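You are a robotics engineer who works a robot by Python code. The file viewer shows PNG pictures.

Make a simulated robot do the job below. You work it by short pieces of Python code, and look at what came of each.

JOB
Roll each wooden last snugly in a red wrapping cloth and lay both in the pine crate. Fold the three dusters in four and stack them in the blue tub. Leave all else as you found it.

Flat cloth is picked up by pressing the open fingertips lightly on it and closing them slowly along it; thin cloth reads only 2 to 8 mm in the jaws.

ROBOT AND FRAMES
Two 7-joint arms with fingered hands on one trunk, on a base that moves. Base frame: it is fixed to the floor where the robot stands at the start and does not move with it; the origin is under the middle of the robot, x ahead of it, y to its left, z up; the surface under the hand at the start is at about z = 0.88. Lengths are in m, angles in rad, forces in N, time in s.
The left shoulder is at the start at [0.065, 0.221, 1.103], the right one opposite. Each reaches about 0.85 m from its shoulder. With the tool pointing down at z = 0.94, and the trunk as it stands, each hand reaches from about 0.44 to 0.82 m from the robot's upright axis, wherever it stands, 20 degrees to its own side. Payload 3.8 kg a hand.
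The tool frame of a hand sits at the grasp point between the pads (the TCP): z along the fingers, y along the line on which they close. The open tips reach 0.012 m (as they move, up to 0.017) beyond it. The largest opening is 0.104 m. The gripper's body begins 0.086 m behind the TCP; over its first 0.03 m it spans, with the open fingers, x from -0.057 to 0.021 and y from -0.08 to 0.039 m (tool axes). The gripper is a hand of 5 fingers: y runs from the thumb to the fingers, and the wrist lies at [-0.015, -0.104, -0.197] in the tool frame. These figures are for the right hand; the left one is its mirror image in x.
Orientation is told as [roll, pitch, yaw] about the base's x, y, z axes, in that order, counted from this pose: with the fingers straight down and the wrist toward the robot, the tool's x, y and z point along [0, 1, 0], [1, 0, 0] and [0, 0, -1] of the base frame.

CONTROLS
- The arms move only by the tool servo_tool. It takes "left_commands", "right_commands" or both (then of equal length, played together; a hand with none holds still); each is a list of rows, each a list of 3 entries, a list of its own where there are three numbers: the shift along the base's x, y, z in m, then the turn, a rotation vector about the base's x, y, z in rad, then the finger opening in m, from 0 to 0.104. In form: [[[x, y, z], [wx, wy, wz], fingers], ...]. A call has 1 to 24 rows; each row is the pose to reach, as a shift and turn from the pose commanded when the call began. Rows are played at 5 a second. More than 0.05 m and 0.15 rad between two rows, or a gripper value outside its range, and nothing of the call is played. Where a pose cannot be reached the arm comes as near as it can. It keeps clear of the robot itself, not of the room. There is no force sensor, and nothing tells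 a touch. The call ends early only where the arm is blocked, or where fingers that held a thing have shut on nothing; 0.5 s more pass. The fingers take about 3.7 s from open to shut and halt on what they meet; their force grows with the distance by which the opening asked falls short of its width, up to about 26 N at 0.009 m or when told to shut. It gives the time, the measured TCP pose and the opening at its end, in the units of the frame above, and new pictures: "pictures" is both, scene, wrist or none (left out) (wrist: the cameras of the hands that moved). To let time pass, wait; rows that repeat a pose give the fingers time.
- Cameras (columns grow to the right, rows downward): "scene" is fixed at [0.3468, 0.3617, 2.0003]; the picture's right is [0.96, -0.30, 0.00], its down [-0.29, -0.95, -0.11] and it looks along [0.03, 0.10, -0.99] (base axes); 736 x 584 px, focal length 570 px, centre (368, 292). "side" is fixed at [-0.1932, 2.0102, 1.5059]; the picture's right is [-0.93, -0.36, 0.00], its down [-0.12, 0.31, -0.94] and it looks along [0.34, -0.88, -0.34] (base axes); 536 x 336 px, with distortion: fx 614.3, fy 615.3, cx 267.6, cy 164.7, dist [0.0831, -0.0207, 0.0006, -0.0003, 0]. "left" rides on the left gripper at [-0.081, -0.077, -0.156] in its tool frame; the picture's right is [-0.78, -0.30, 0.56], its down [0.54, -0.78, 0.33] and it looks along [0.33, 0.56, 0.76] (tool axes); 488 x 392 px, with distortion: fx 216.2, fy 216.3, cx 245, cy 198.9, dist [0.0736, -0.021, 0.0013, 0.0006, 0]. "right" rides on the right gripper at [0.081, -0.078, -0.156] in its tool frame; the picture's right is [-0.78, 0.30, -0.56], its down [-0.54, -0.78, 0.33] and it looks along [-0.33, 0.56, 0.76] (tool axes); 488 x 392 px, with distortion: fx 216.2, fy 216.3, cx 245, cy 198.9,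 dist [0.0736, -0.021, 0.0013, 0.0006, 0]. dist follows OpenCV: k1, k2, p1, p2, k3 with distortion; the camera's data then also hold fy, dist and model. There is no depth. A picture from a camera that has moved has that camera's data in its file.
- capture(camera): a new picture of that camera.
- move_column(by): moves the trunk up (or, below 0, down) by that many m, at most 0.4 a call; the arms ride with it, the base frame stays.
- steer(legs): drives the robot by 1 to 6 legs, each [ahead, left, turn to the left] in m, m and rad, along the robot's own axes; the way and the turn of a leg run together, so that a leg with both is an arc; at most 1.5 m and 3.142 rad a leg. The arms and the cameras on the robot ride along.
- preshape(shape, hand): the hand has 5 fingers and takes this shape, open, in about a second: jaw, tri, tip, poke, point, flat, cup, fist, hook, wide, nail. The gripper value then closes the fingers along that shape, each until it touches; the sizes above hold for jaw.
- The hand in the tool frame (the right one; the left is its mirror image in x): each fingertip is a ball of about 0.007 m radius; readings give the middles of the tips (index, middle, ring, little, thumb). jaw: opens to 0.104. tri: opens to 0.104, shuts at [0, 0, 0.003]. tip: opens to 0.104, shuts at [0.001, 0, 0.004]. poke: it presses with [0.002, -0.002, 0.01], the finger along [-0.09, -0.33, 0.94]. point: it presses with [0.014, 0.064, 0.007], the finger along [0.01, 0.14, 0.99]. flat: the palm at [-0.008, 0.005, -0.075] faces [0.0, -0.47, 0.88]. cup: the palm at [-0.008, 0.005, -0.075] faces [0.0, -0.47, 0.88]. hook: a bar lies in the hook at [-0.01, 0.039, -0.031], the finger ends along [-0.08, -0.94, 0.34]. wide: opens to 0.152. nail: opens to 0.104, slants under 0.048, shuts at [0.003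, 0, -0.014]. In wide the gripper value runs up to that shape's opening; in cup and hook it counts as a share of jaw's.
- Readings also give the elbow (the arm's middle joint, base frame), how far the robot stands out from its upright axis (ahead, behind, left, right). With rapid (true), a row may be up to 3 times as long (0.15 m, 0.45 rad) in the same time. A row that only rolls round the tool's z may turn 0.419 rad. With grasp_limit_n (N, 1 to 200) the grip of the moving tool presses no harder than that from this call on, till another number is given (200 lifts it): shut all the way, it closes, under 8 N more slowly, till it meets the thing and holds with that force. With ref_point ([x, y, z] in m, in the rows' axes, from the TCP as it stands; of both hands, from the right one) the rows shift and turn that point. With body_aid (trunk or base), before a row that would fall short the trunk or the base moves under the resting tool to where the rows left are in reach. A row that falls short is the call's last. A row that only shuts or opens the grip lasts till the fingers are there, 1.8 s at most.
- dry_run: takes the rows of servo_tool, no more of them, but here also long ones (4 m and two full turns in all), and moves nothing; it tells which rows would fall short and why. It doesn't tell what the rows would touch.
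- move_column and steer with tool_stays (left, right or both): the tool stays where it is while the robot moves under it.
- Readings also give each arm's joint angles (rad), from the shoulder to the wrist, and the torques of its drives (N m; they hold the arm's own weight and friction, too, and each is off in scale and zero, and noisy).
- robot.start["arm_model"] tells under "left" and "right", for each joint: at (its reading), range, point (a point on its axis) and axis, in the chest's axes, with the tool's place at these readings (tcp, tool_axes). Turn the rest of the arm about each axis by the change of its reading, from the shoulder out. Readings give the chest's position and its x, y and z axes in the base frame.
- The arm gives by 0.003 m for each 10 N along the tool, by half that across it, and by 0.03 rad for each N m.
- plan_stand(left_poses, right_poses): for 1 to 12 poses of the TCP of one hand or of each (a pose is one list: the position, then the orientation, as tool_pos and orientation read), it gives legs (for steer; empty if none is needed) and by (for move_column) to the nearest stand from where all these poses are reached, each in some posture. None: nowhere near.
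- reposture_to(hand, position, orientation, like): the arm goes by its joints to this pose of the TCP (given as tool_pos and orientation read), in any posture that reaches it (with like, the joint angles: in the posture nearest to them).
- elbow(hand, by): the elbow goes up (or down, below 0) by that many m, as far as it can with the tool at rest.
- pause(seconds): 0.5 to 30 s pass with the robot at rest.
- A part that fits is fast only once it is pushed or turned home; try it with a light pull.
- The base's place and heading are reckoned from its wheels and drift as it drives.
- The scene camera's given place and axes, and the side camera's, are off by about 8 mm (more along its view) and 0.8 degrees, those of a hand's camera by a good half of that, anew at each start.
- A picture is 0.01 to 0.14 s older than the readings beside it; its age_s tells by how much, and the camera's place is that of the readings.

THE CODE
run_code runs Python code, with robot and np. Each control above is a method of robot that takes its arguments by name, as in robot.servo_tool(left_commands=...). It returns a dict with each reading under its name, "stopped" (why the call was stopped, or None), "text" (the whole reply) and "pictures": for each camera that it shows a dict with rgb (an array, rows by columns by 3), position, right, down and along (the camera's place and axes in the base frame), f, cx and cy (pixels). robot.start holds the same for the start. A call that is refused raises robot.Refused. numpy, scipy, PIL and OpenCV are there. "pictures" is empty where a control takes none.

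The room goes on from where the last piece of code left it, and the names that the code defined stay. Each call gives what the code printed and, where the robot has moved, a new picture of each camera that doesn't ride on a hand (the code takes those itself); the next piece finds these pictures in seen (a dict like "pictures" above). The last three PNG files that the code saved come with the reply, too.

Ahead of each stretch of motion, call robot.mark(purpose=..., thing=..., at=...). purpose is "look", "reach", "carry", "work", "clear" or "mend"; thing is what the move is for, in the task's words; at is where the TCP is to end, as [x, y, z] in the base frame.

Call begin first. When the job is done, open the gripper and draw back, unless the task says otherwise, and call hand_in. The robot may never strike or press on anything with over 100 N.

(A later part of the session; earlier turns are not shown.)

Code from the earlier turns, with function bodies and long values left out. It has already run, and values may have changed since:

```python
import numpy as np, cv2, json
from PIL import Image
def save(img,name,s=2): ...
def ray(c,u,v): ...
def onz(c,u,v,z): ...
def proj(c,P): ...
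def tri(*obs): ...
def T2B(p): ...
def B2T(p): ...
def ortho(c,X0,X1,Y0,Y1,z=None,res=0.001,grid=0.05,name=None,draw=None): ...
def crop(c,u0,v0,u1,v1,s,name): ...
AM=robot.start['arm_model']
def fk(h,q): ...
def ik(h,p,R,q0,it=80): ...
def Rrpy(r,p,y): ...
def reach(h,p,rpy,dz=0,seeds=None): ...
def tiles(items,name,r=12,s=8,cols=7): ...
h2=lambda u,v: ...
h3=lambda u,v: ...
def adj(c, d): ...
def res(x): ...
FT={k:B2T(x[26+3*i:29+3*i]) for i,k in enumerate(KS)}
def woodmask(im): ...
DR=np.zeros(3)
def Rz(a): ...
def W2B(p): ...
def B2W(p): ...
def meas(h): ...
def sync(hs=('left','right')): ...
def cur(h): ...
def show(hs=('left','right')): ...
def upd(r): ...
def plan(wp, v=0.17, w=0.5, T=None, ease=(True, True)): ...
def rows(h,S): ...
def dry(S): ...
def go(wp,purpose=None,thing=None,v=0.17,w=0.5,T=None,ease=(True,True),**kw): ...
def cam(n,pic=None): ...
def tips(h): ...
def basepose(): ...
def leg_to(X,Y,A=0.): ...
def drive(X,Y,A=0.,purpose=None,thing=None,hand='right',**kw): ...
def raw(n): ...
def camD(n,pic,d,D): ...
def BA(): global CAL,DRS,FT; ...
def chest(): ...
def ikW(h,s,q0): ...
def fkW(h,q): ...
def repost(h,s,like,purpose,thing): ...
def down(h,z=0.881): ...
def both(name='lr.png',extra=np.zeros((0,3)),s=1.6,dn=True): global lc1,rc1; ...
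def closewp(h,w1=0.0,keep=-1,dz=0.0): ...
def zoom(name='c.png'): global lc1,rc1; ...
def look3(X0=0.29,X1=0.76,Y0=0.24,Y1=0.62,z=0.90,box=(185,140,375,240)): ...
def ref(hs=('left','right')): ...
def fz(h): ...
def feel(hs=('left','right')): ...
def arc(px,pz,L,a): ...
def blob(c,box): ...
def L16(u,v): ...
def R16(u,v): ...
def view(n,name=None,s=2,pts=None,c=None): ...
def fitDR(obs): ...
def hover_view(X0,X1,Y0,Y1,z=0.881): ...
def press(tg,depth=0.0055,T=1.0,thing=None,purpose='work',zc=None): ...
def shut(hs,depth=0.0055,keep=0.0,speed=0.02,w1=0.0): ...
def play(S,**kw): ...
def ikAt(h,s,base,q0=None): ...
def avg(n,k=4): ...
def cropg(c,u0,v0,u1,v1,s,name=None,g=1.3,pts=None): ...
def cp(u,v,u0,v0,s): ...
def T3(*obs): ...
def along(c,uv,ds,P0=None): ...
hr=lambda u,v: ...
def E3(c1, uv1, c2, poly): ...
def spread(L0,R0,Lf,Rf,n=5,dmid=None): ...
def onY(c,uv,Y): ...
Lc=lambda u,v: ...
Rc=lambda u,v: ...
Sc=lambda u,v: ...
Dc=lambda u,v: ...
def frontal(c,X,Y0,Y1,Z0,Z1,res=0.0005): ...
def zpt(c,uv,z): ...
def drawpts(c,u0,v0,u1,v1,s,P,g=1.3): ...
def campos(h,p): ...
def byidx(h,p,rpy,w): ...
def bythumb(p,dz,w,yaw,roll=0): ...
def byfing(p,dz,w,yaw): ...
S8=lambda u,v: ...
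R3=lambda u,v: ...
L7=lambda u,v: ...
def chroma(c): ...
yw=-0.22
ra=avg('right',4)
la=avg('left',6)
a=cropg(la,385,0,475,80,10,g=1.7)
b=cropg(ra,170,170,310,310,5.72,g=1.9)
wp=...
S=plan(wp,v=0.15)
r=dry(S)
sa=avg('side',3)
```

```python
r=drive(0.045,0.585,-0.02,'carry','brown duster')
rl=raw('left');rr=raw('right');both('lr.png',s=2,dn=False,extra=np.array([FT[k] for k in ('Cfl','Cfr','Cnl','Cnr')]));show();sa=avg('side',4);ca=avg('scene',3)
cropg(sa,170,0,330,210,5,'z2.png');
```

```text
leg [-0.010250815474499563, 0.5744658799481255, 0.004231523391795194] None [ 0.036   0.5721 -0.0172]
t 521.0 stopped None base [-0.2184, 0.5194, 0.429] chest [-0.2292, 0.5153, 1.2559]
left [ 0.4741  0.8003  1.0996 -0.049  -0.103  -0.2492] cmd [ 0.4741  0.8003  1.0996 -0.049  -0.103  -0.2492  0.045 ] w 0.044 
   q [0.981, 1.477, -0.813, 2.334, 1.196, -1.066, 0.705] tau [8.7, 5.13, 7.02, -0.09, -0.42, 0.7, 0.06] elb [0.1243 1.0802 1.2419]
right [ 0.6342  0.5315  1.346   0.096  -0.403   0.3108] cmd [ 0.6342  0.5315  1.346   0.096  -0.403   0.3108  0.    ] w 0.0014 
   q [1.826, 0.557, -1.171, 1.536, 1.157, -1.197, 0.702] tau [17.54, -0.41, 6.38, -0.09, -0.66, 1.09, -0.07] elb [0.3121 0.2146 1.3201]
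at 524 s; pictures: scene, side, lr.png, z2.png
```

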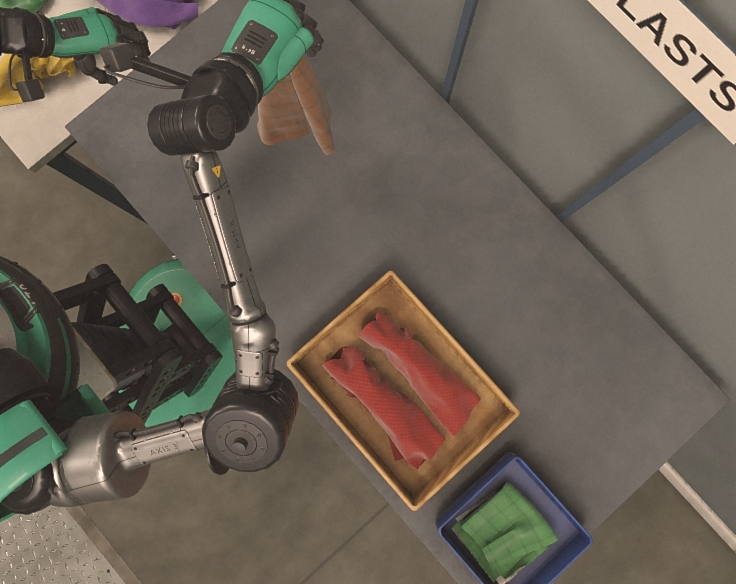

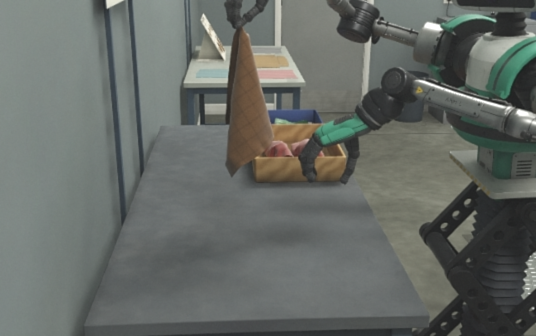

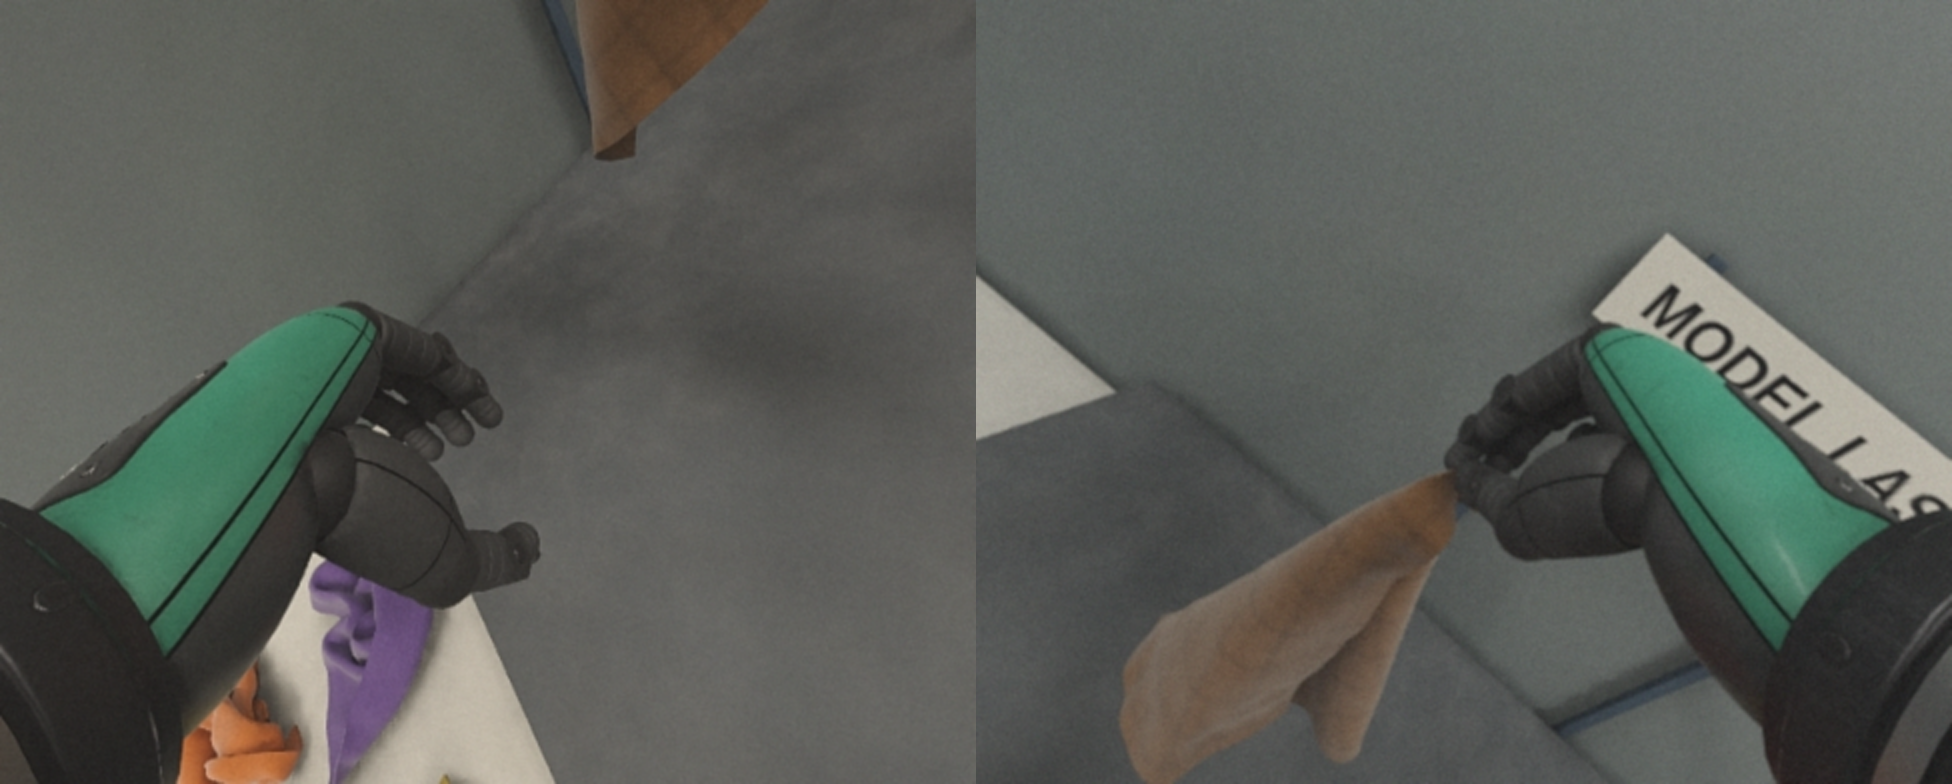

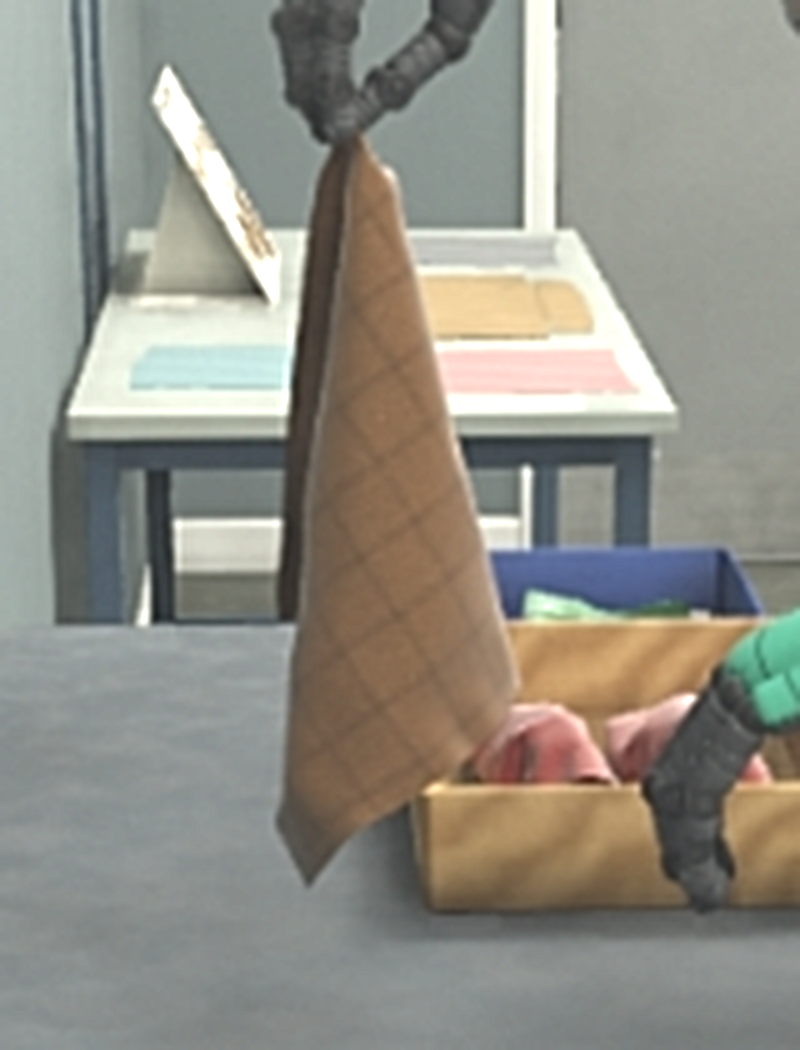

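```python
sa=avg('side',10);ca=avg('scene',6);ra=avg('right',8);la=avg('left',6)
TP=np.r_[tips('left'),tips('right')[[0,4]]]
a=cropg(sa,290,140,370,200,12,pts=TP);b=cropg(ca,60,20,140,100,9,pts=TP)
Image.fromarray(np.hstack([a,b])).save('z.png');cropg(ca,235,20,355,170,7,'z2.png');cropg(ra,50,200,270,392,5,'z3.png',g=1.7);
```

```text
at 524 s; pictures: z.png, z2.png, z3.png
```

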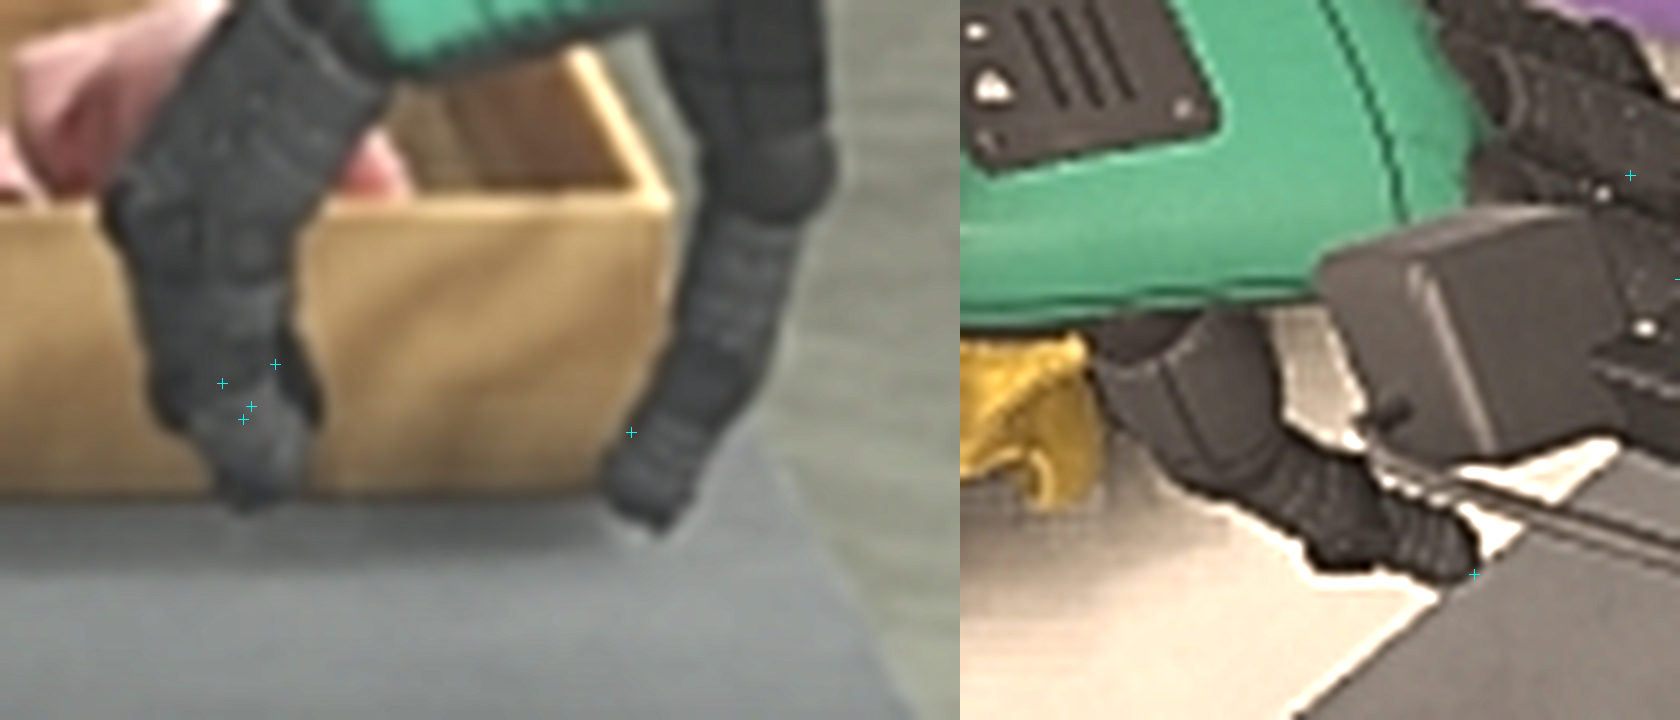

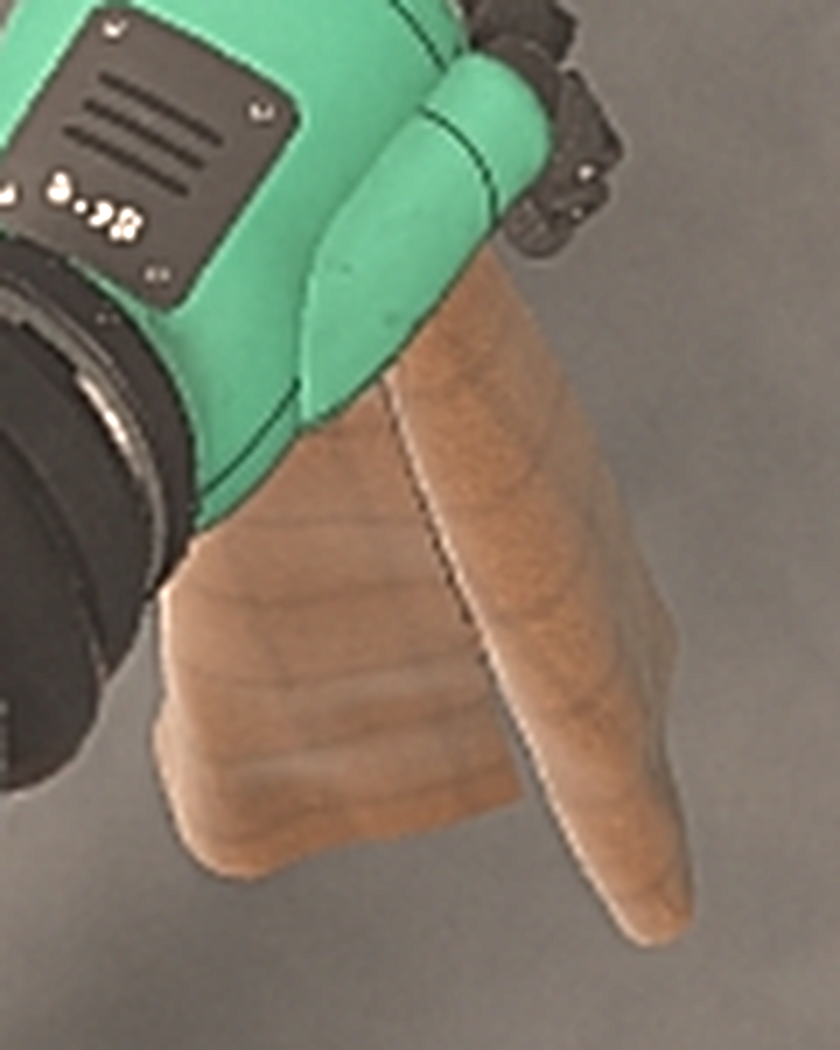

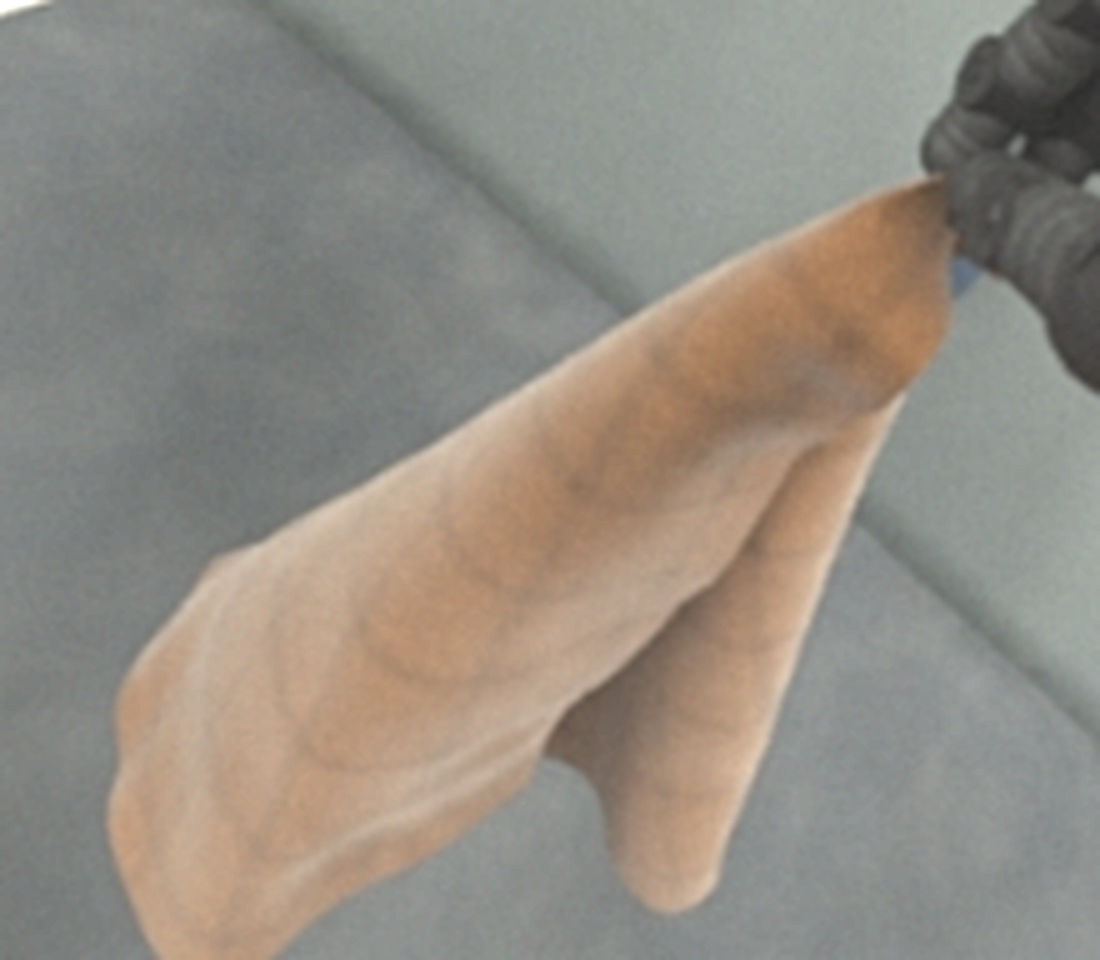

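```python
th=T3((sa,cp(648,482,290,140,12)),(ca,cp(1447-960,548,60,20,9)));print(th,tips('left')[4])
print(proj(sa,T2B(tips('right')[[0,4]])), cp(340,125,170,0,5))
R5=lambda u,v:cp(u,v,50,200,5);C7=lambda u,v:cp(u,v,235,20,7);S5=lambda u,v:cp(u,v,170,0,5)
print('B?',T3((ra,R5(525,785)),(ca,C7(520,797))))
print('farlobe',T3((ra,R5(672,912)),(ca,C7(652,946))))
print('D',T3((la,h2(635,155)),(sa,S5(308,885))),T3((la,h2(596,157)),(sa,S5(308,885))),T3((la,h2(596,157)),(sa,S5(277,822))),T3((la,h2(635,155)),(sa,S5(277,822))))
cropg(la,270,0,370,100,9,'z.png',g=1.8);cropg(sa,215,130,275,185,16,'z2.png',g=1.4);
```

```text
(array([0.4444, 0.8175, 1.0891]), array([0.0002, 0.0002])) [0.4453 0.8069 1.0937]
[[238.4898  25.7185]
 [240.4449  24.2486]] [237.5  24.5]
B? (array([0.6195, 0.5125, 1.1274]), array([0.0039, 0.0039]))
farlobe (array([0.6179, 0.4646, 1.1332]), array([0.0038, 0.0038]))
D (array([0.6622, 0.5885, 1.0149]), array([0.0024, 0.0024])) (array([0.6645, 0.6161, 1.031 ]), array([0.0083, 0.0083])) (array([0.6711, 0.6114, 1.0445]), array([0.0074, 0.0074])) (array([0.6683, 0.5847, 1.0294]), array([0.0137, 0.0137]))
at 524 s; pictures: z.png, z2.png
```

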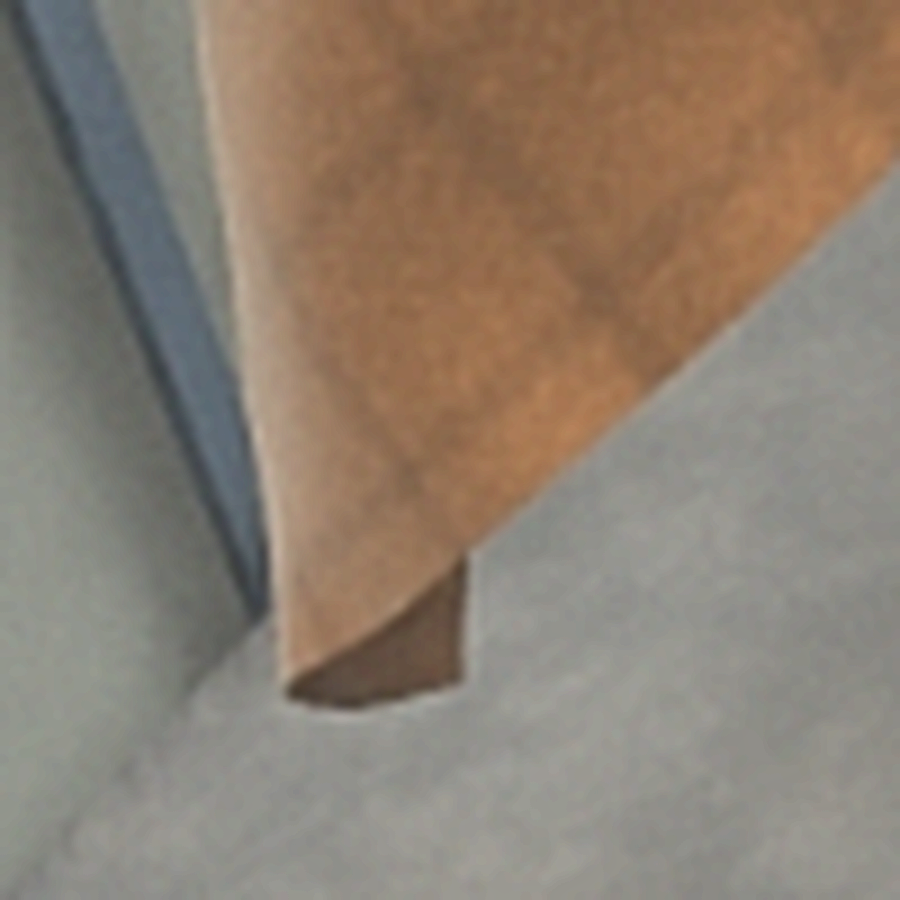

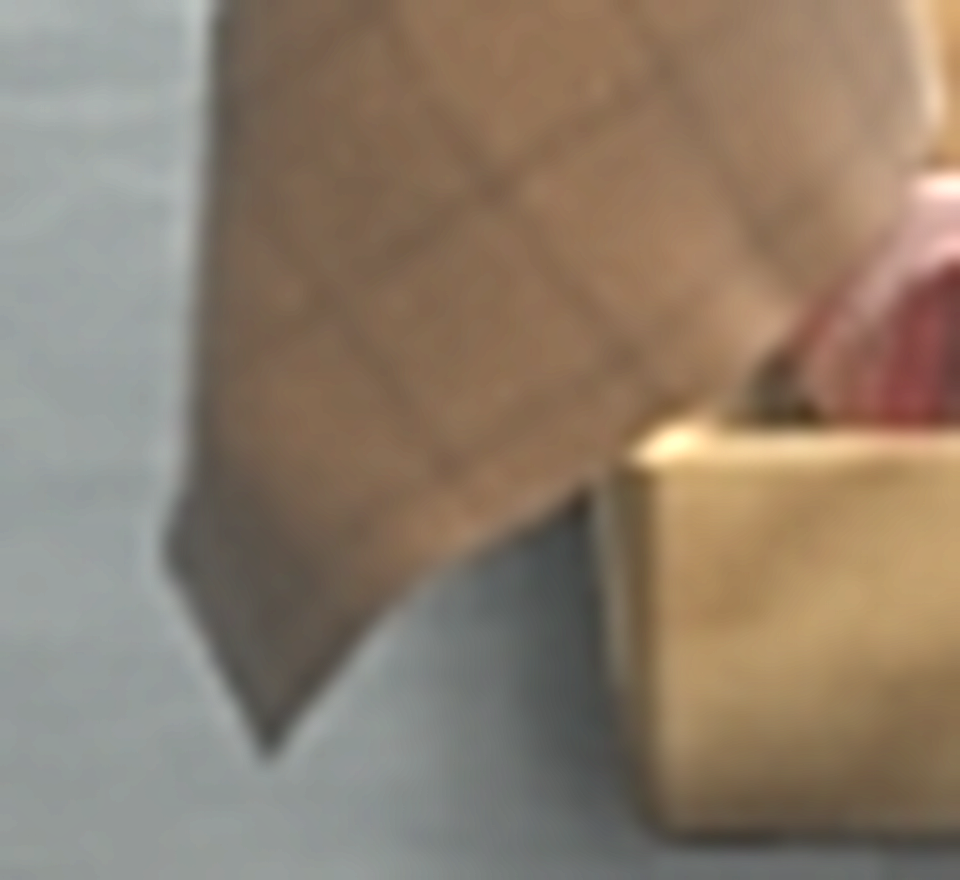

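```python
p0=tips('left')[4][:2].copy();DR[2]+=0.022;p1=tips('left')[4][:2];DR[:2]+=p0+[0,0.008]-p1;sync();print(DR,basepose(),tips('left')[4],cur('right'))
print([ (j['range']) for j in robot.start['arm_model']['left']['joints']] if 'joints' in robot.start['arm_model']['left'] else robot.start['arm_model']['left'])
for roll in (-1.9,-2.2):
    wp={'right':[[0.58,0.54,1.46,0.1,-0.55,0.33],[0.56,0.55,1.52,0.1,-0.65,0.33],[0.56,0.55,1.52,0.1,-0.65,0.33]],
        'left':[[0.48,0.76,1.11,-1.0,0,0.1],[0.54,0.66,1.14,roll,0,0.4],[0.585,0.605,1.205,roll,0,0.4]]}
    S=plan(wp,v=0.15,w=0.7);r=dry(S)
```

```text
[0.0265 0.0079 0.0008] [0.0412 0.5711 0.0048] [0.4453 0.8149 1.0937] [ 0.6402  0.5438  1.346   0.096  -0.403   0.3328  0.    ]
{'at': [-0.6065, 1.37584, 1.60378, 2.07659, 1.6249, -1.71182, 0.31364], 'range': [[-1.15192, 2.96706], [-0.40143, 2.56563], [-2.56563, 2.56563], [0.03491, 2.51327], [-2.86234, 2.86234], [-2.00713, 2.00713], [-3.00197, 3.00197]], 'point': [[0.0397, 0.1519, 0.0002], [0.0397, 0.221, 0.0002], [0.03, 0.3069, -0.0137], [0.0232, 0.5132, -0.0218], [0.0824, 0.5092, 0.0697], [0.198, 0.4409, 0.2478], [0.2392, 0.4409, 0.2113]], 'axis': [[0.0, -1.0, -0.0001], [0.8218, 0.0001, -0.5698], [0.1104, -0.9811, 0.1591], [0.8398, 0.0065, -0.5429], [-0.5185, 0.3061, -0.7984], [-0.2062, -0.9509, -0.2307], [-0.7487, 0.0015, 0.6629]], 'slides': [False, False, False, False, False, False, False], 'tcp': [0.3396, 0.4256, 0.0752], 'tool_axes': [[0.0018, 1.0, -0.0003], [0.98, -0.0017, 0.1991], [0.1991, -0.0007, -0.98]]}
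DRY 21 every row is in reach
left fingertips at the last pose, as now bent (base frame): [[0.285, 0.793, 1.213], [0.289, 0.79, 1.196], [0.291, 0.789, 1.179], [0.287, 0.795, 1.161], [0.245, 0.749, 1.207]]
right fingertips at the last pose, as now bent (base frame): [[0.264, 0.725, 1.522], [0.276, 0.713, 1.521], [0.285, 0.696, 1.519], [0.292, 0.682, 1.529], [0.264, 0.714, 1.522]]
DRY 24 every row is in reach
left fingertips at the last pose, as now bent (base frame): [[0.283, 0.795, 1.213], [0.291, 0.789, 1.199], [0.296, 0.784, 1.183], [0.297, 0.786, 1.164], [0.245, 0.75, 1.207]]
right fingertips at the last pose, as now bent (base frame): [[0.264, 0.725, 1.522], [0.276, 0.713, 1.521], [0.285, 0.696, 1.519], [0.292, 0.682, 1.529], [0.264, 0.714, 1.522]]
at 524 s; pictures: scene, side
```

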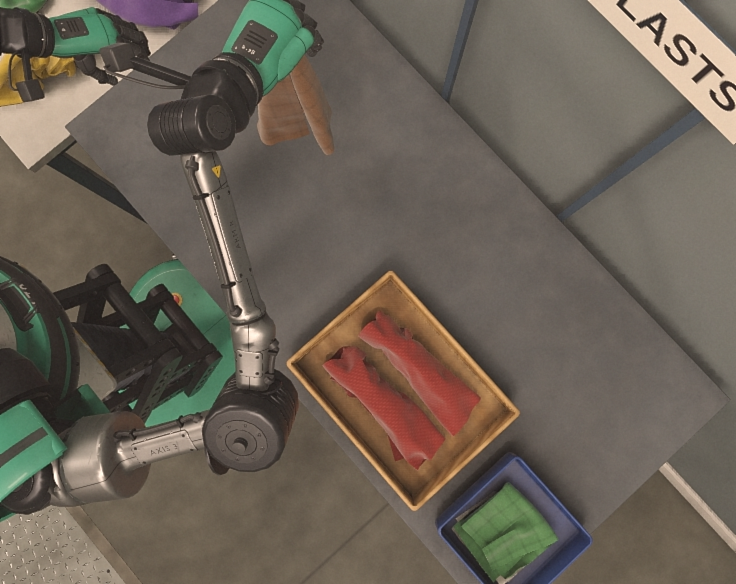

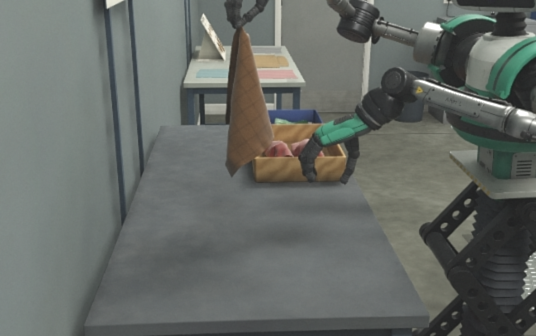

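```python
wp={'right':[[0.60,0.547,1.44,0.1,-0.5,0.33],[0.565,0.55,1.515,0.1,-0.62,0.33]],
    'left':[[0.49,0.76,1.105,-1.1,-0.03,0.08,0.042],[0.555,0.665,1.135,-2.15,0,0.4,0.04]]}
go(wp,'reach','brown duster',v=0.15,w=0.7)
sa=avg('side',6);ca=avg('scene',3);both('lr.png',s=2,dn=False);show()
cropg(sa,200,0,360,170,6,'z2.png');
```

```text
STOP None 0.1086 ['left hand out of reach, approached as far as the arm can: row 12 (row 12: joint 5 at its end (1 is at the shoulder); short by 0.014 m and 0.157 rad)']
t 527.3 stopped None base [-0.2184, 0.5194, 0.429] chest [-0.2287, 0.5147, 1.2558]
left [ 0.4947  0.7509  1.1068 -1.211  -0.021   0.1188] cmd [ 0.4947  0.7509  1.1068 -1.211  -0.021   0.1188  0.0424] w 0.0424 
   q [0.836, 1.587, -1.096, 2.178, 2.848, -0.152, -0.157] tau [8.12, 6.41, 7.44, 1.24, 0.08, 0.05, 0.01] elb [0.0925 1.0842 1.2479]
right [ 0.5905  0.5473  1.4609  0.104  -0.529   0.3278] cmd [ 0.5905  0.5473  1.4609  0.104  -0.529   0.3278  0.    ] w 0.0014 
   q [1.998, 0.531, -1.079, 1.529, 1.192, -1.3, 0.728] tau [15.51, -0.35, 5.46, -0.96, -0.64, 1.16, -0.12] elb [0.3126 0.2256 1.3659]
at 531 s; pictures: scene, side, lr.png, z2.png
```

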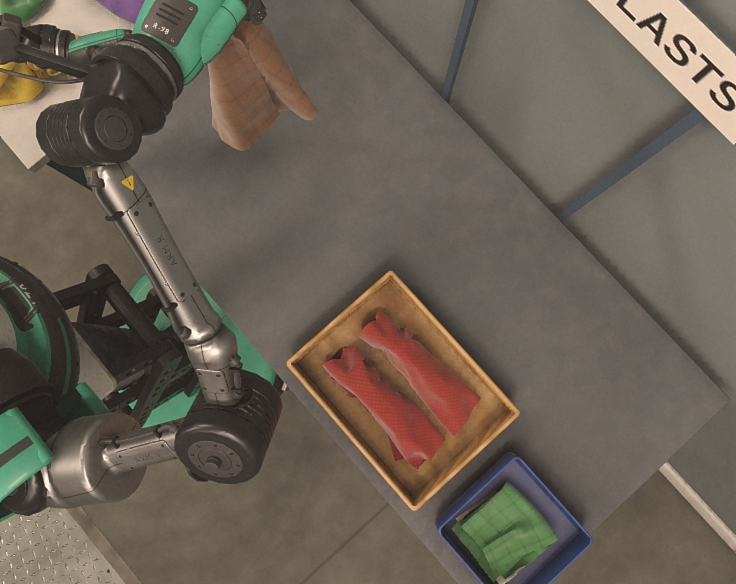

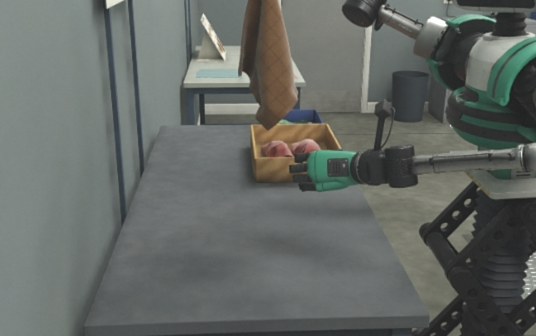

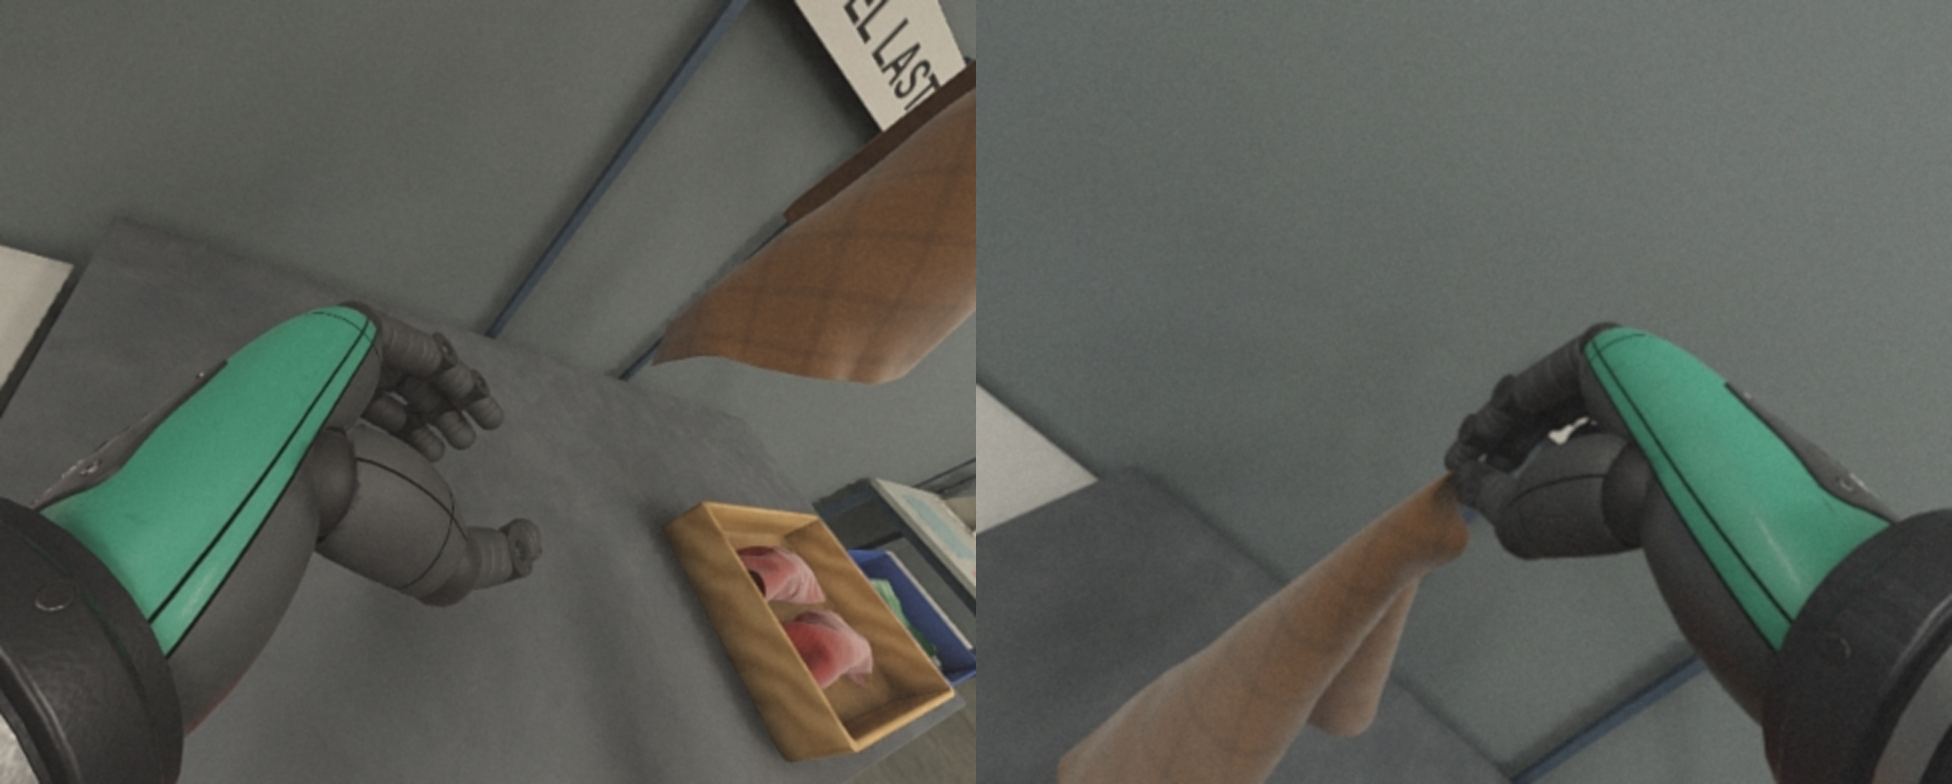

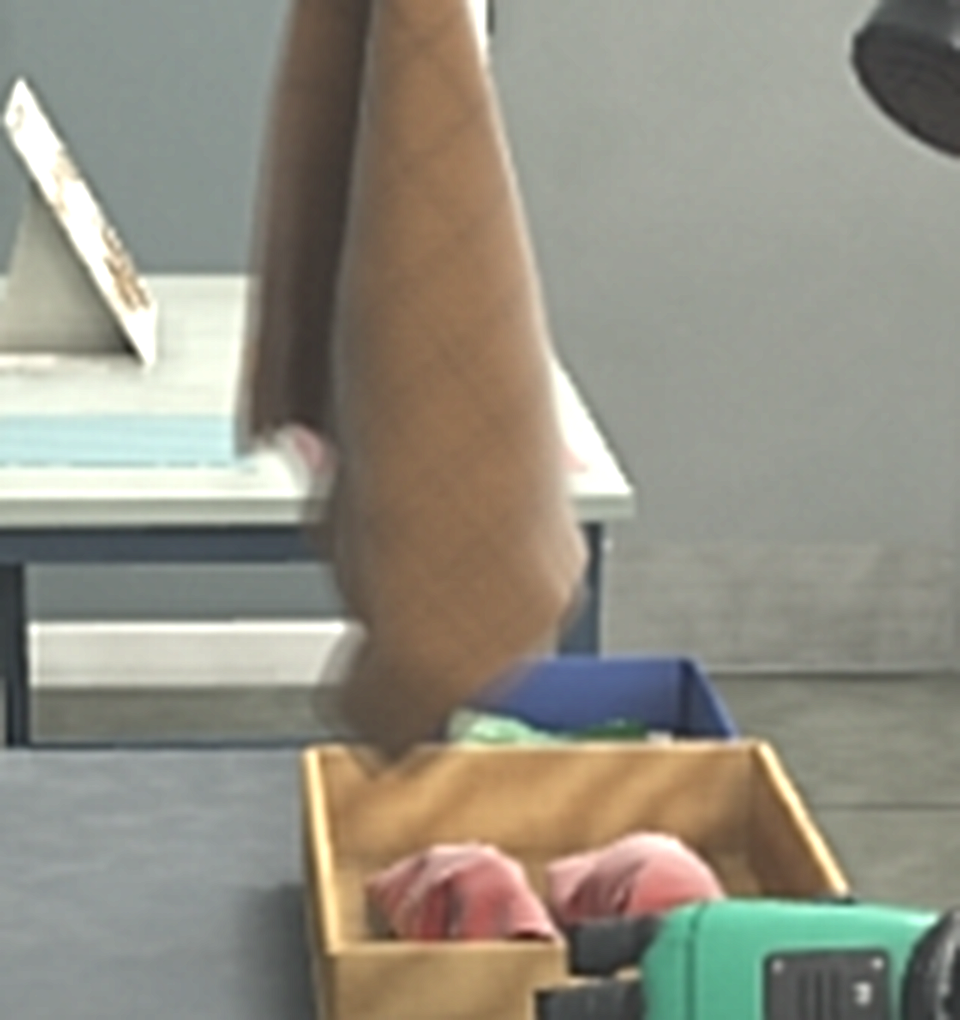

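```python
def sols(h,s,n=60,seed=0):
    rng=np.random.default_rng(seed);lo,hi=np.array(AM[h]['range']).T;out=[];cp_,ca_=chest()
    for i in range(n):
        q,e=ikW(h,s,rng.uniform(lo,hi))
        if e<1e-3:
            el=cp_+ca_@fk(h,q)[2][3];out.append(np.r_[q,el])
    out=np.array(out);return out[np.lexsort((out[:,9],np.sign(out[:,2]),np.sign(out[:,5])))] if len(out) else out
np.set_printoptions(linewidth=200,suppress=True)
o=sols('left',[0.575,0.62,1.16,-2.1,0,0.4],90);print(o[o[:,2]<0].round(2))
```

```text
code4:24: RuntimeWarning: divide by zero encountered in scalar divide
  q=np.clip(q+dq*min(1,0.4/np.abs(dq).max()),lo,hi)
[[ 0.07  0.03 -0.2   1.9   1.93 -0.24  0.1   0.1   0.79  0.96]
 [ 0.04 -0.13 -0.11  1.91  1.69 -0.38  0.22  0.1   0.75  0.97]
 [ 0.04 -0.16 -0.09  1.91  1.67 -0.4   0.23  0.1   0.74  0.97]
 [ 0.1   0.16 -0.29  1.91  2.38 -0.13 -0.25  0.11  0.83  0.97]
 [ 0.11  0.18 -0.3   1.91  2.53 -0.12 -0.39  0.11  0.84  0.97]
 [ 0.12  0.21 -0.33  1.91  2.81 -0.11 -0.64  0.12  0.84  0.97]
 [ 0.12  0.21 -0.33  1.9   2.82 -0.11 -0.65  0.12  0.84  0.97]
 [ 0.03 -0.29 -0.01  1.9   1.56 -0.52  0.24  0.1   0.71  0.97]
 [ 0.14  0.28 -0.37  1.91 -2.82 -0.1  -1.25  0.12  0.86  0.97]
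 [ 0.14  0.28 -0.37  1.91 -2.82 -0.1  -1.25  0.12  0.86  0.97]
 [ 0.14  0.28 -0.38  1.9  -2.81 -0.11 -1.25  0.12  0.86  0.97]
 [ 0.14  0.28 -0.38  1.9  -2.81 -0.11 -1.25  0.12  0.86  0.97]
 [ 0.14  0.28 -0.38  1.9  -2.77 -0.11 -1.29  0.12  0.86  0.97]
 [ 0.15  0.29 -0.38  1.9  -2.74 -0.11 -1.32  0.12  0.86  0.98]
 [ 0.16  0.31 -0.4   1.9  -2.53 -0.12 -1.51  0.13  0.87  0.98]
 [ 0.17  0.35 -0.43  1.91 -2.31 -0.14 -1.7   0.13  0.88  0.98]
 [ 0.2   0.39 -0.47  1.91 -2.09 -0.18 -1.88  0.14  0.89  0.99]
 [ 0.22  0.44 -0.51  1.9  -1.97 -0.22 -1.97  0.14  0.9   0.99]
 [ 0.35  0.6  -0.69  1.91 -1.68 -0.39 -2.13  0.17  0.94  1.02]
 [ 0.54  0.74 -0.94  1.9  -1.52 -0.58 -2.13  0.19  0.97  1.06]
 [ 0.56  0.75 -0.96  1.91 -1.5  -0.59 -2.14  0.2   0.97  1.06]
 [ 0.66  0.79 -1.08  1.91 -1.45 -0.67 -2.12  0.21  0.98  1.08]
 [ 0.78  0.83 -1.23  1.9  -1.4  -0.75 -2.1   0.22  0.99  1.1 ]
 [ 0.91  0.85 -1.37  1.9  -1.35 -0.83 -2.08  0.23  0.99  1.12]
 [ 1.27  0.85 -1.79  1.91 -1.22 -1.03 -2.    0.27  0.99  1.18]
 [ 1.5   0.79 -2.06  1.9  -1.12 -1.17 -1.94  0.29  0.98  1.21]
 [ 1.54  0.78 -2.12  1.91 -1.1  -1.2  -1.92  0.29  0.98  1.22]
 [ 1.57  0.76 -2.15  1.91 -1.08 -1.22 -1.91  0.3   0.98  1.23]
 [ 1.65  0.72 -2.24  1.91 -1.04 -1.28 -1.88  0.3   0.97  1.24]
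 [ 1.65  0.72 -2.25  1.9  -1.04 -1.28 -1.88  0.3   0.97  1.24]
 [ 1.7   0.69 -2.31  1.9  -1.01 -1.32 -1.85  0.31  0.96  1.25]
 [ 1.71  0.68 -2.32  1.9  -1.01 -1.32 -1.85  0.31  0.96  1.26]
 [ 1.72  0.68 -2.33  1.9  -1.   -1.33 -1.85  0.31  0.96  1.26]
 [ 1.72  0.67 -2.33  1.9  -1.   -1.33 -1.84  0.31  0.96  1.26]
 [ 1.73  0.67 -2.34  1.9  -1.   -1.34 -1.84  0.31  0.96  1.26]
 [ 0.05 -0.09 -0.13  1.91 -1.4   0.34 -2.93  0.1   0.76  0.96]
 [ 0.1   0.14 -0.28  1.9  -0.83  0.14  2.95  0.11  0.83  0.97]
 [ 0.1   0.14 -0.28  1.91 -0.83  0.14  2.95  0.11  0.83  0.97]
 [ 0.1   0.14 -0.28  1.91 -0.83  0.14  2.95  0.11  0.83  0.97]
 [ 0.11  0.18 -0.3   1.91 -0.62  0.12  2.77  0.11  0.84  0.97]
 [ 0.12  0.21 -0.33  1.91 -0.31  0.1   2.48  0.12  0.85  0.97]
 [ 0.22  0.43 -0.5   1.9   1.14  0.21  1.19  0.14  0.9   0.99]
 [ 0.45  0.69 -0.83  1.91  1.57  0.5   1.    0.18  0.96  1.04]
 [ 0.49  0.71 -0.87  1.91  1.59  0.53  1.    0.19  0.97  1.05]
 [ 0.76  0.83 -1.2   1.91  1.74  0.73  1.03  0.22  0.99  1.1 ]
 [ 0.9   0.85 -1.36  1.9   1.79  0.82  1.06  0.23  0.99  1.12]
 [ 1.    0.86 -1.48  1.91  1.83  0.88  1.08  0.24  1.    1.13]
 [ 1.07  0.87 -1.56  1.91  1.85  0.92  1.09  0.25  1.    1.14]
 [ 1.13  0.86 -1.63  1.91  1.88  0.96  1.11  0.25  1.    1.15]
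 [ 1.71  0.69 -2.32  1.91  2.13  1.32  1.29  0.31  0.96  1.26]
 [ 1.72  0.67 -2.34  1.91  2.14  1.33  1.3   0.31  0.96  1.26]]
at 531 s; pictures: none, as the robot has not moved
```

```python
import time;time.sleep(3)
sa=avg('side',6);ca=avg('scene',6);la=avg('left',4);ra=avg('right',4)
cropg(sa,215,0,325,140,7,'z2.png');cropg(ca,195,10,335,165,7,'z.png');both('lr.png',s=2,dn=False)
```

```text
at 531 s; pictures: z2.png, z.png, lr.png
```

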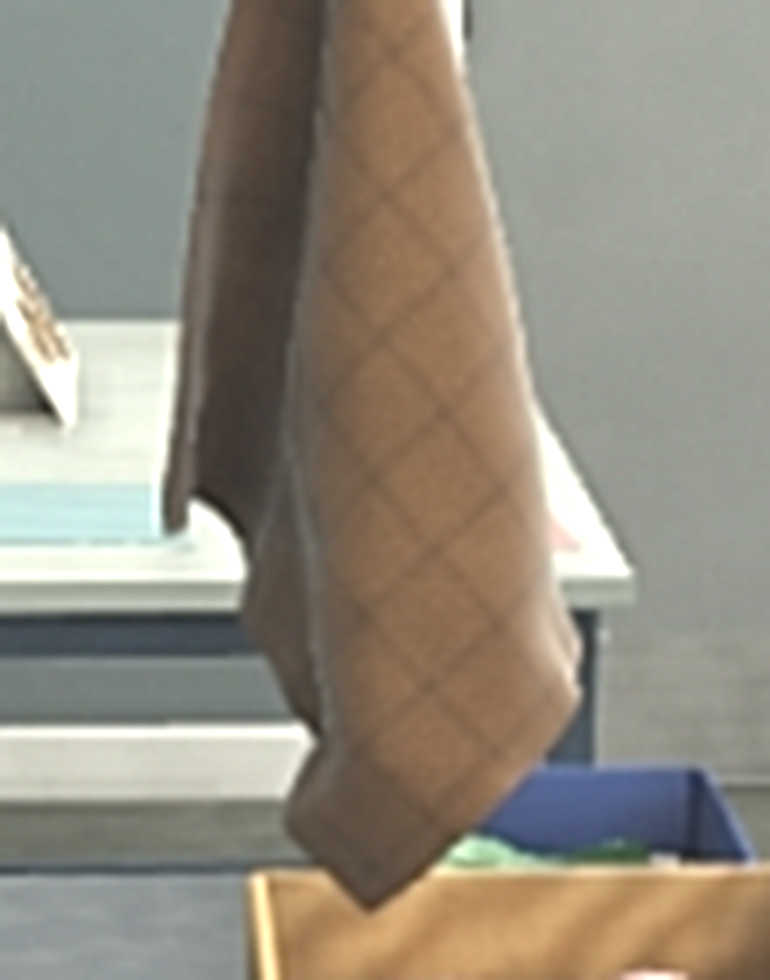

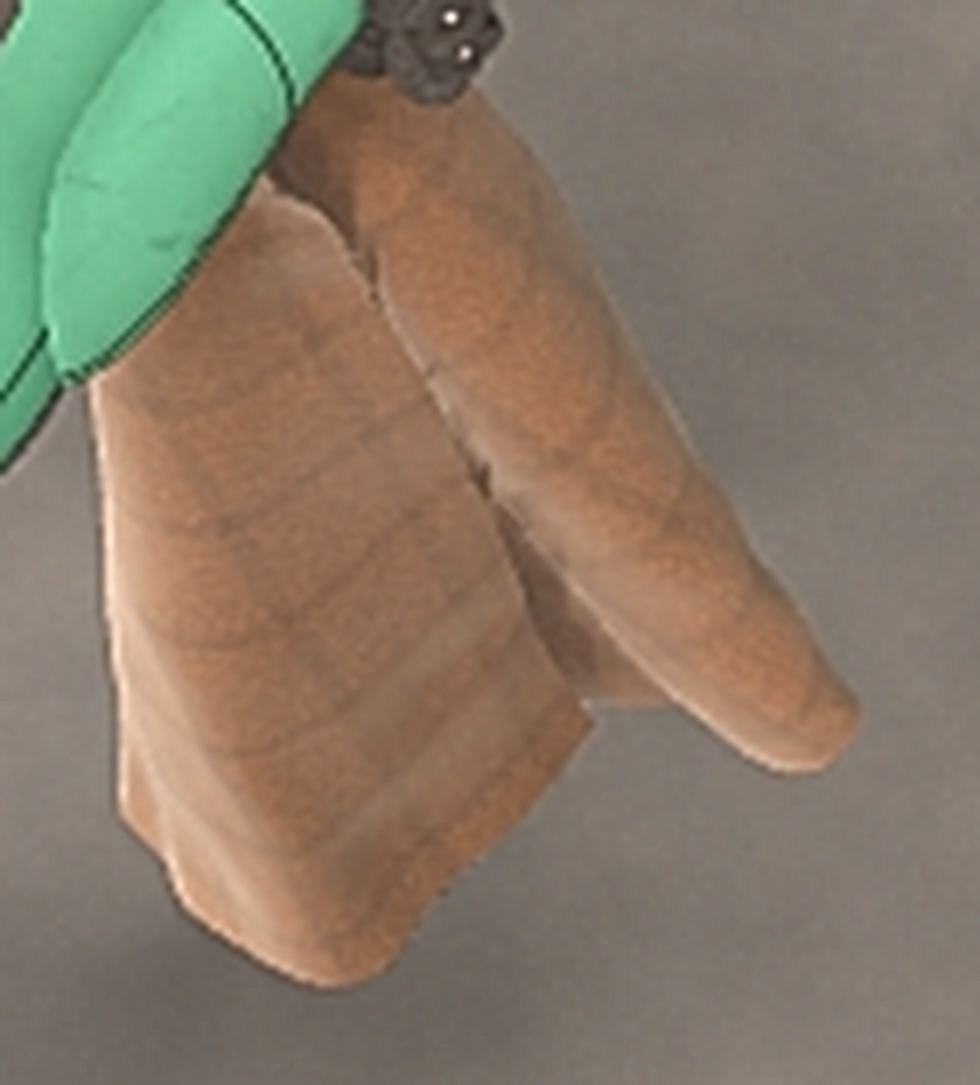

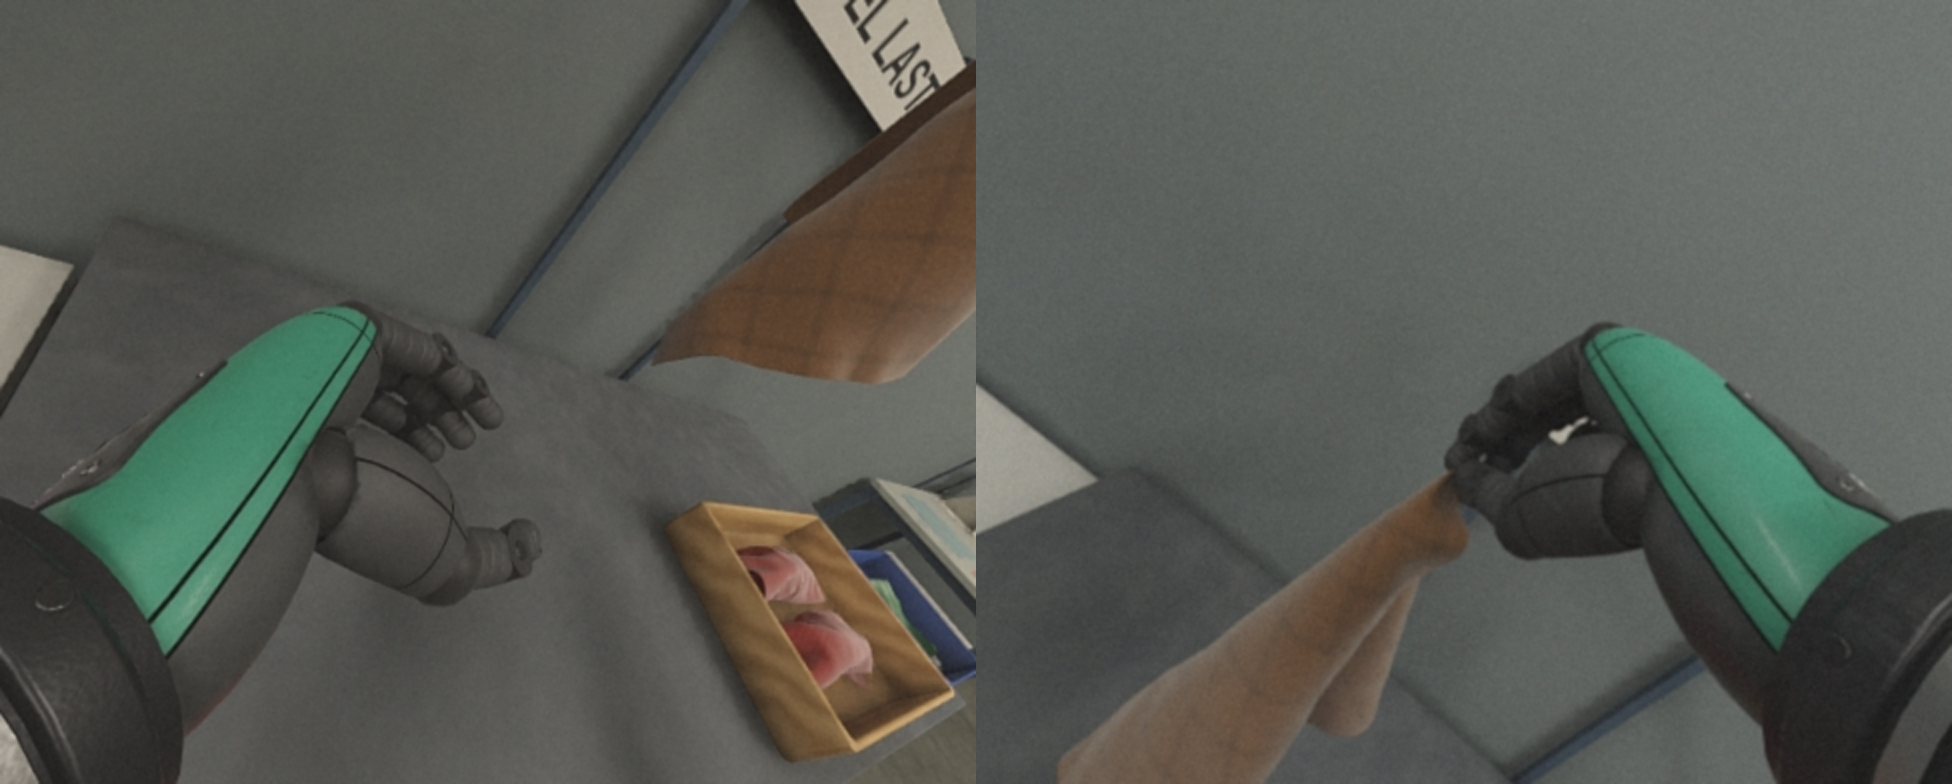

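```python
r=upd(robot.pause(seconds=2.0))
sa=avg('side',6);ca=avg('scene',6);la=avg('left',4);ra=avg('right',4)
cropg(sa,215,0,325,140,7,'z2.png');cropg(ca,195,10,335,165,7,'z.png');both('lr.png',s=2,dn=False)
```

```text
at 533 s; pictures: scene, side, z2.png, z.png, lr.png
```

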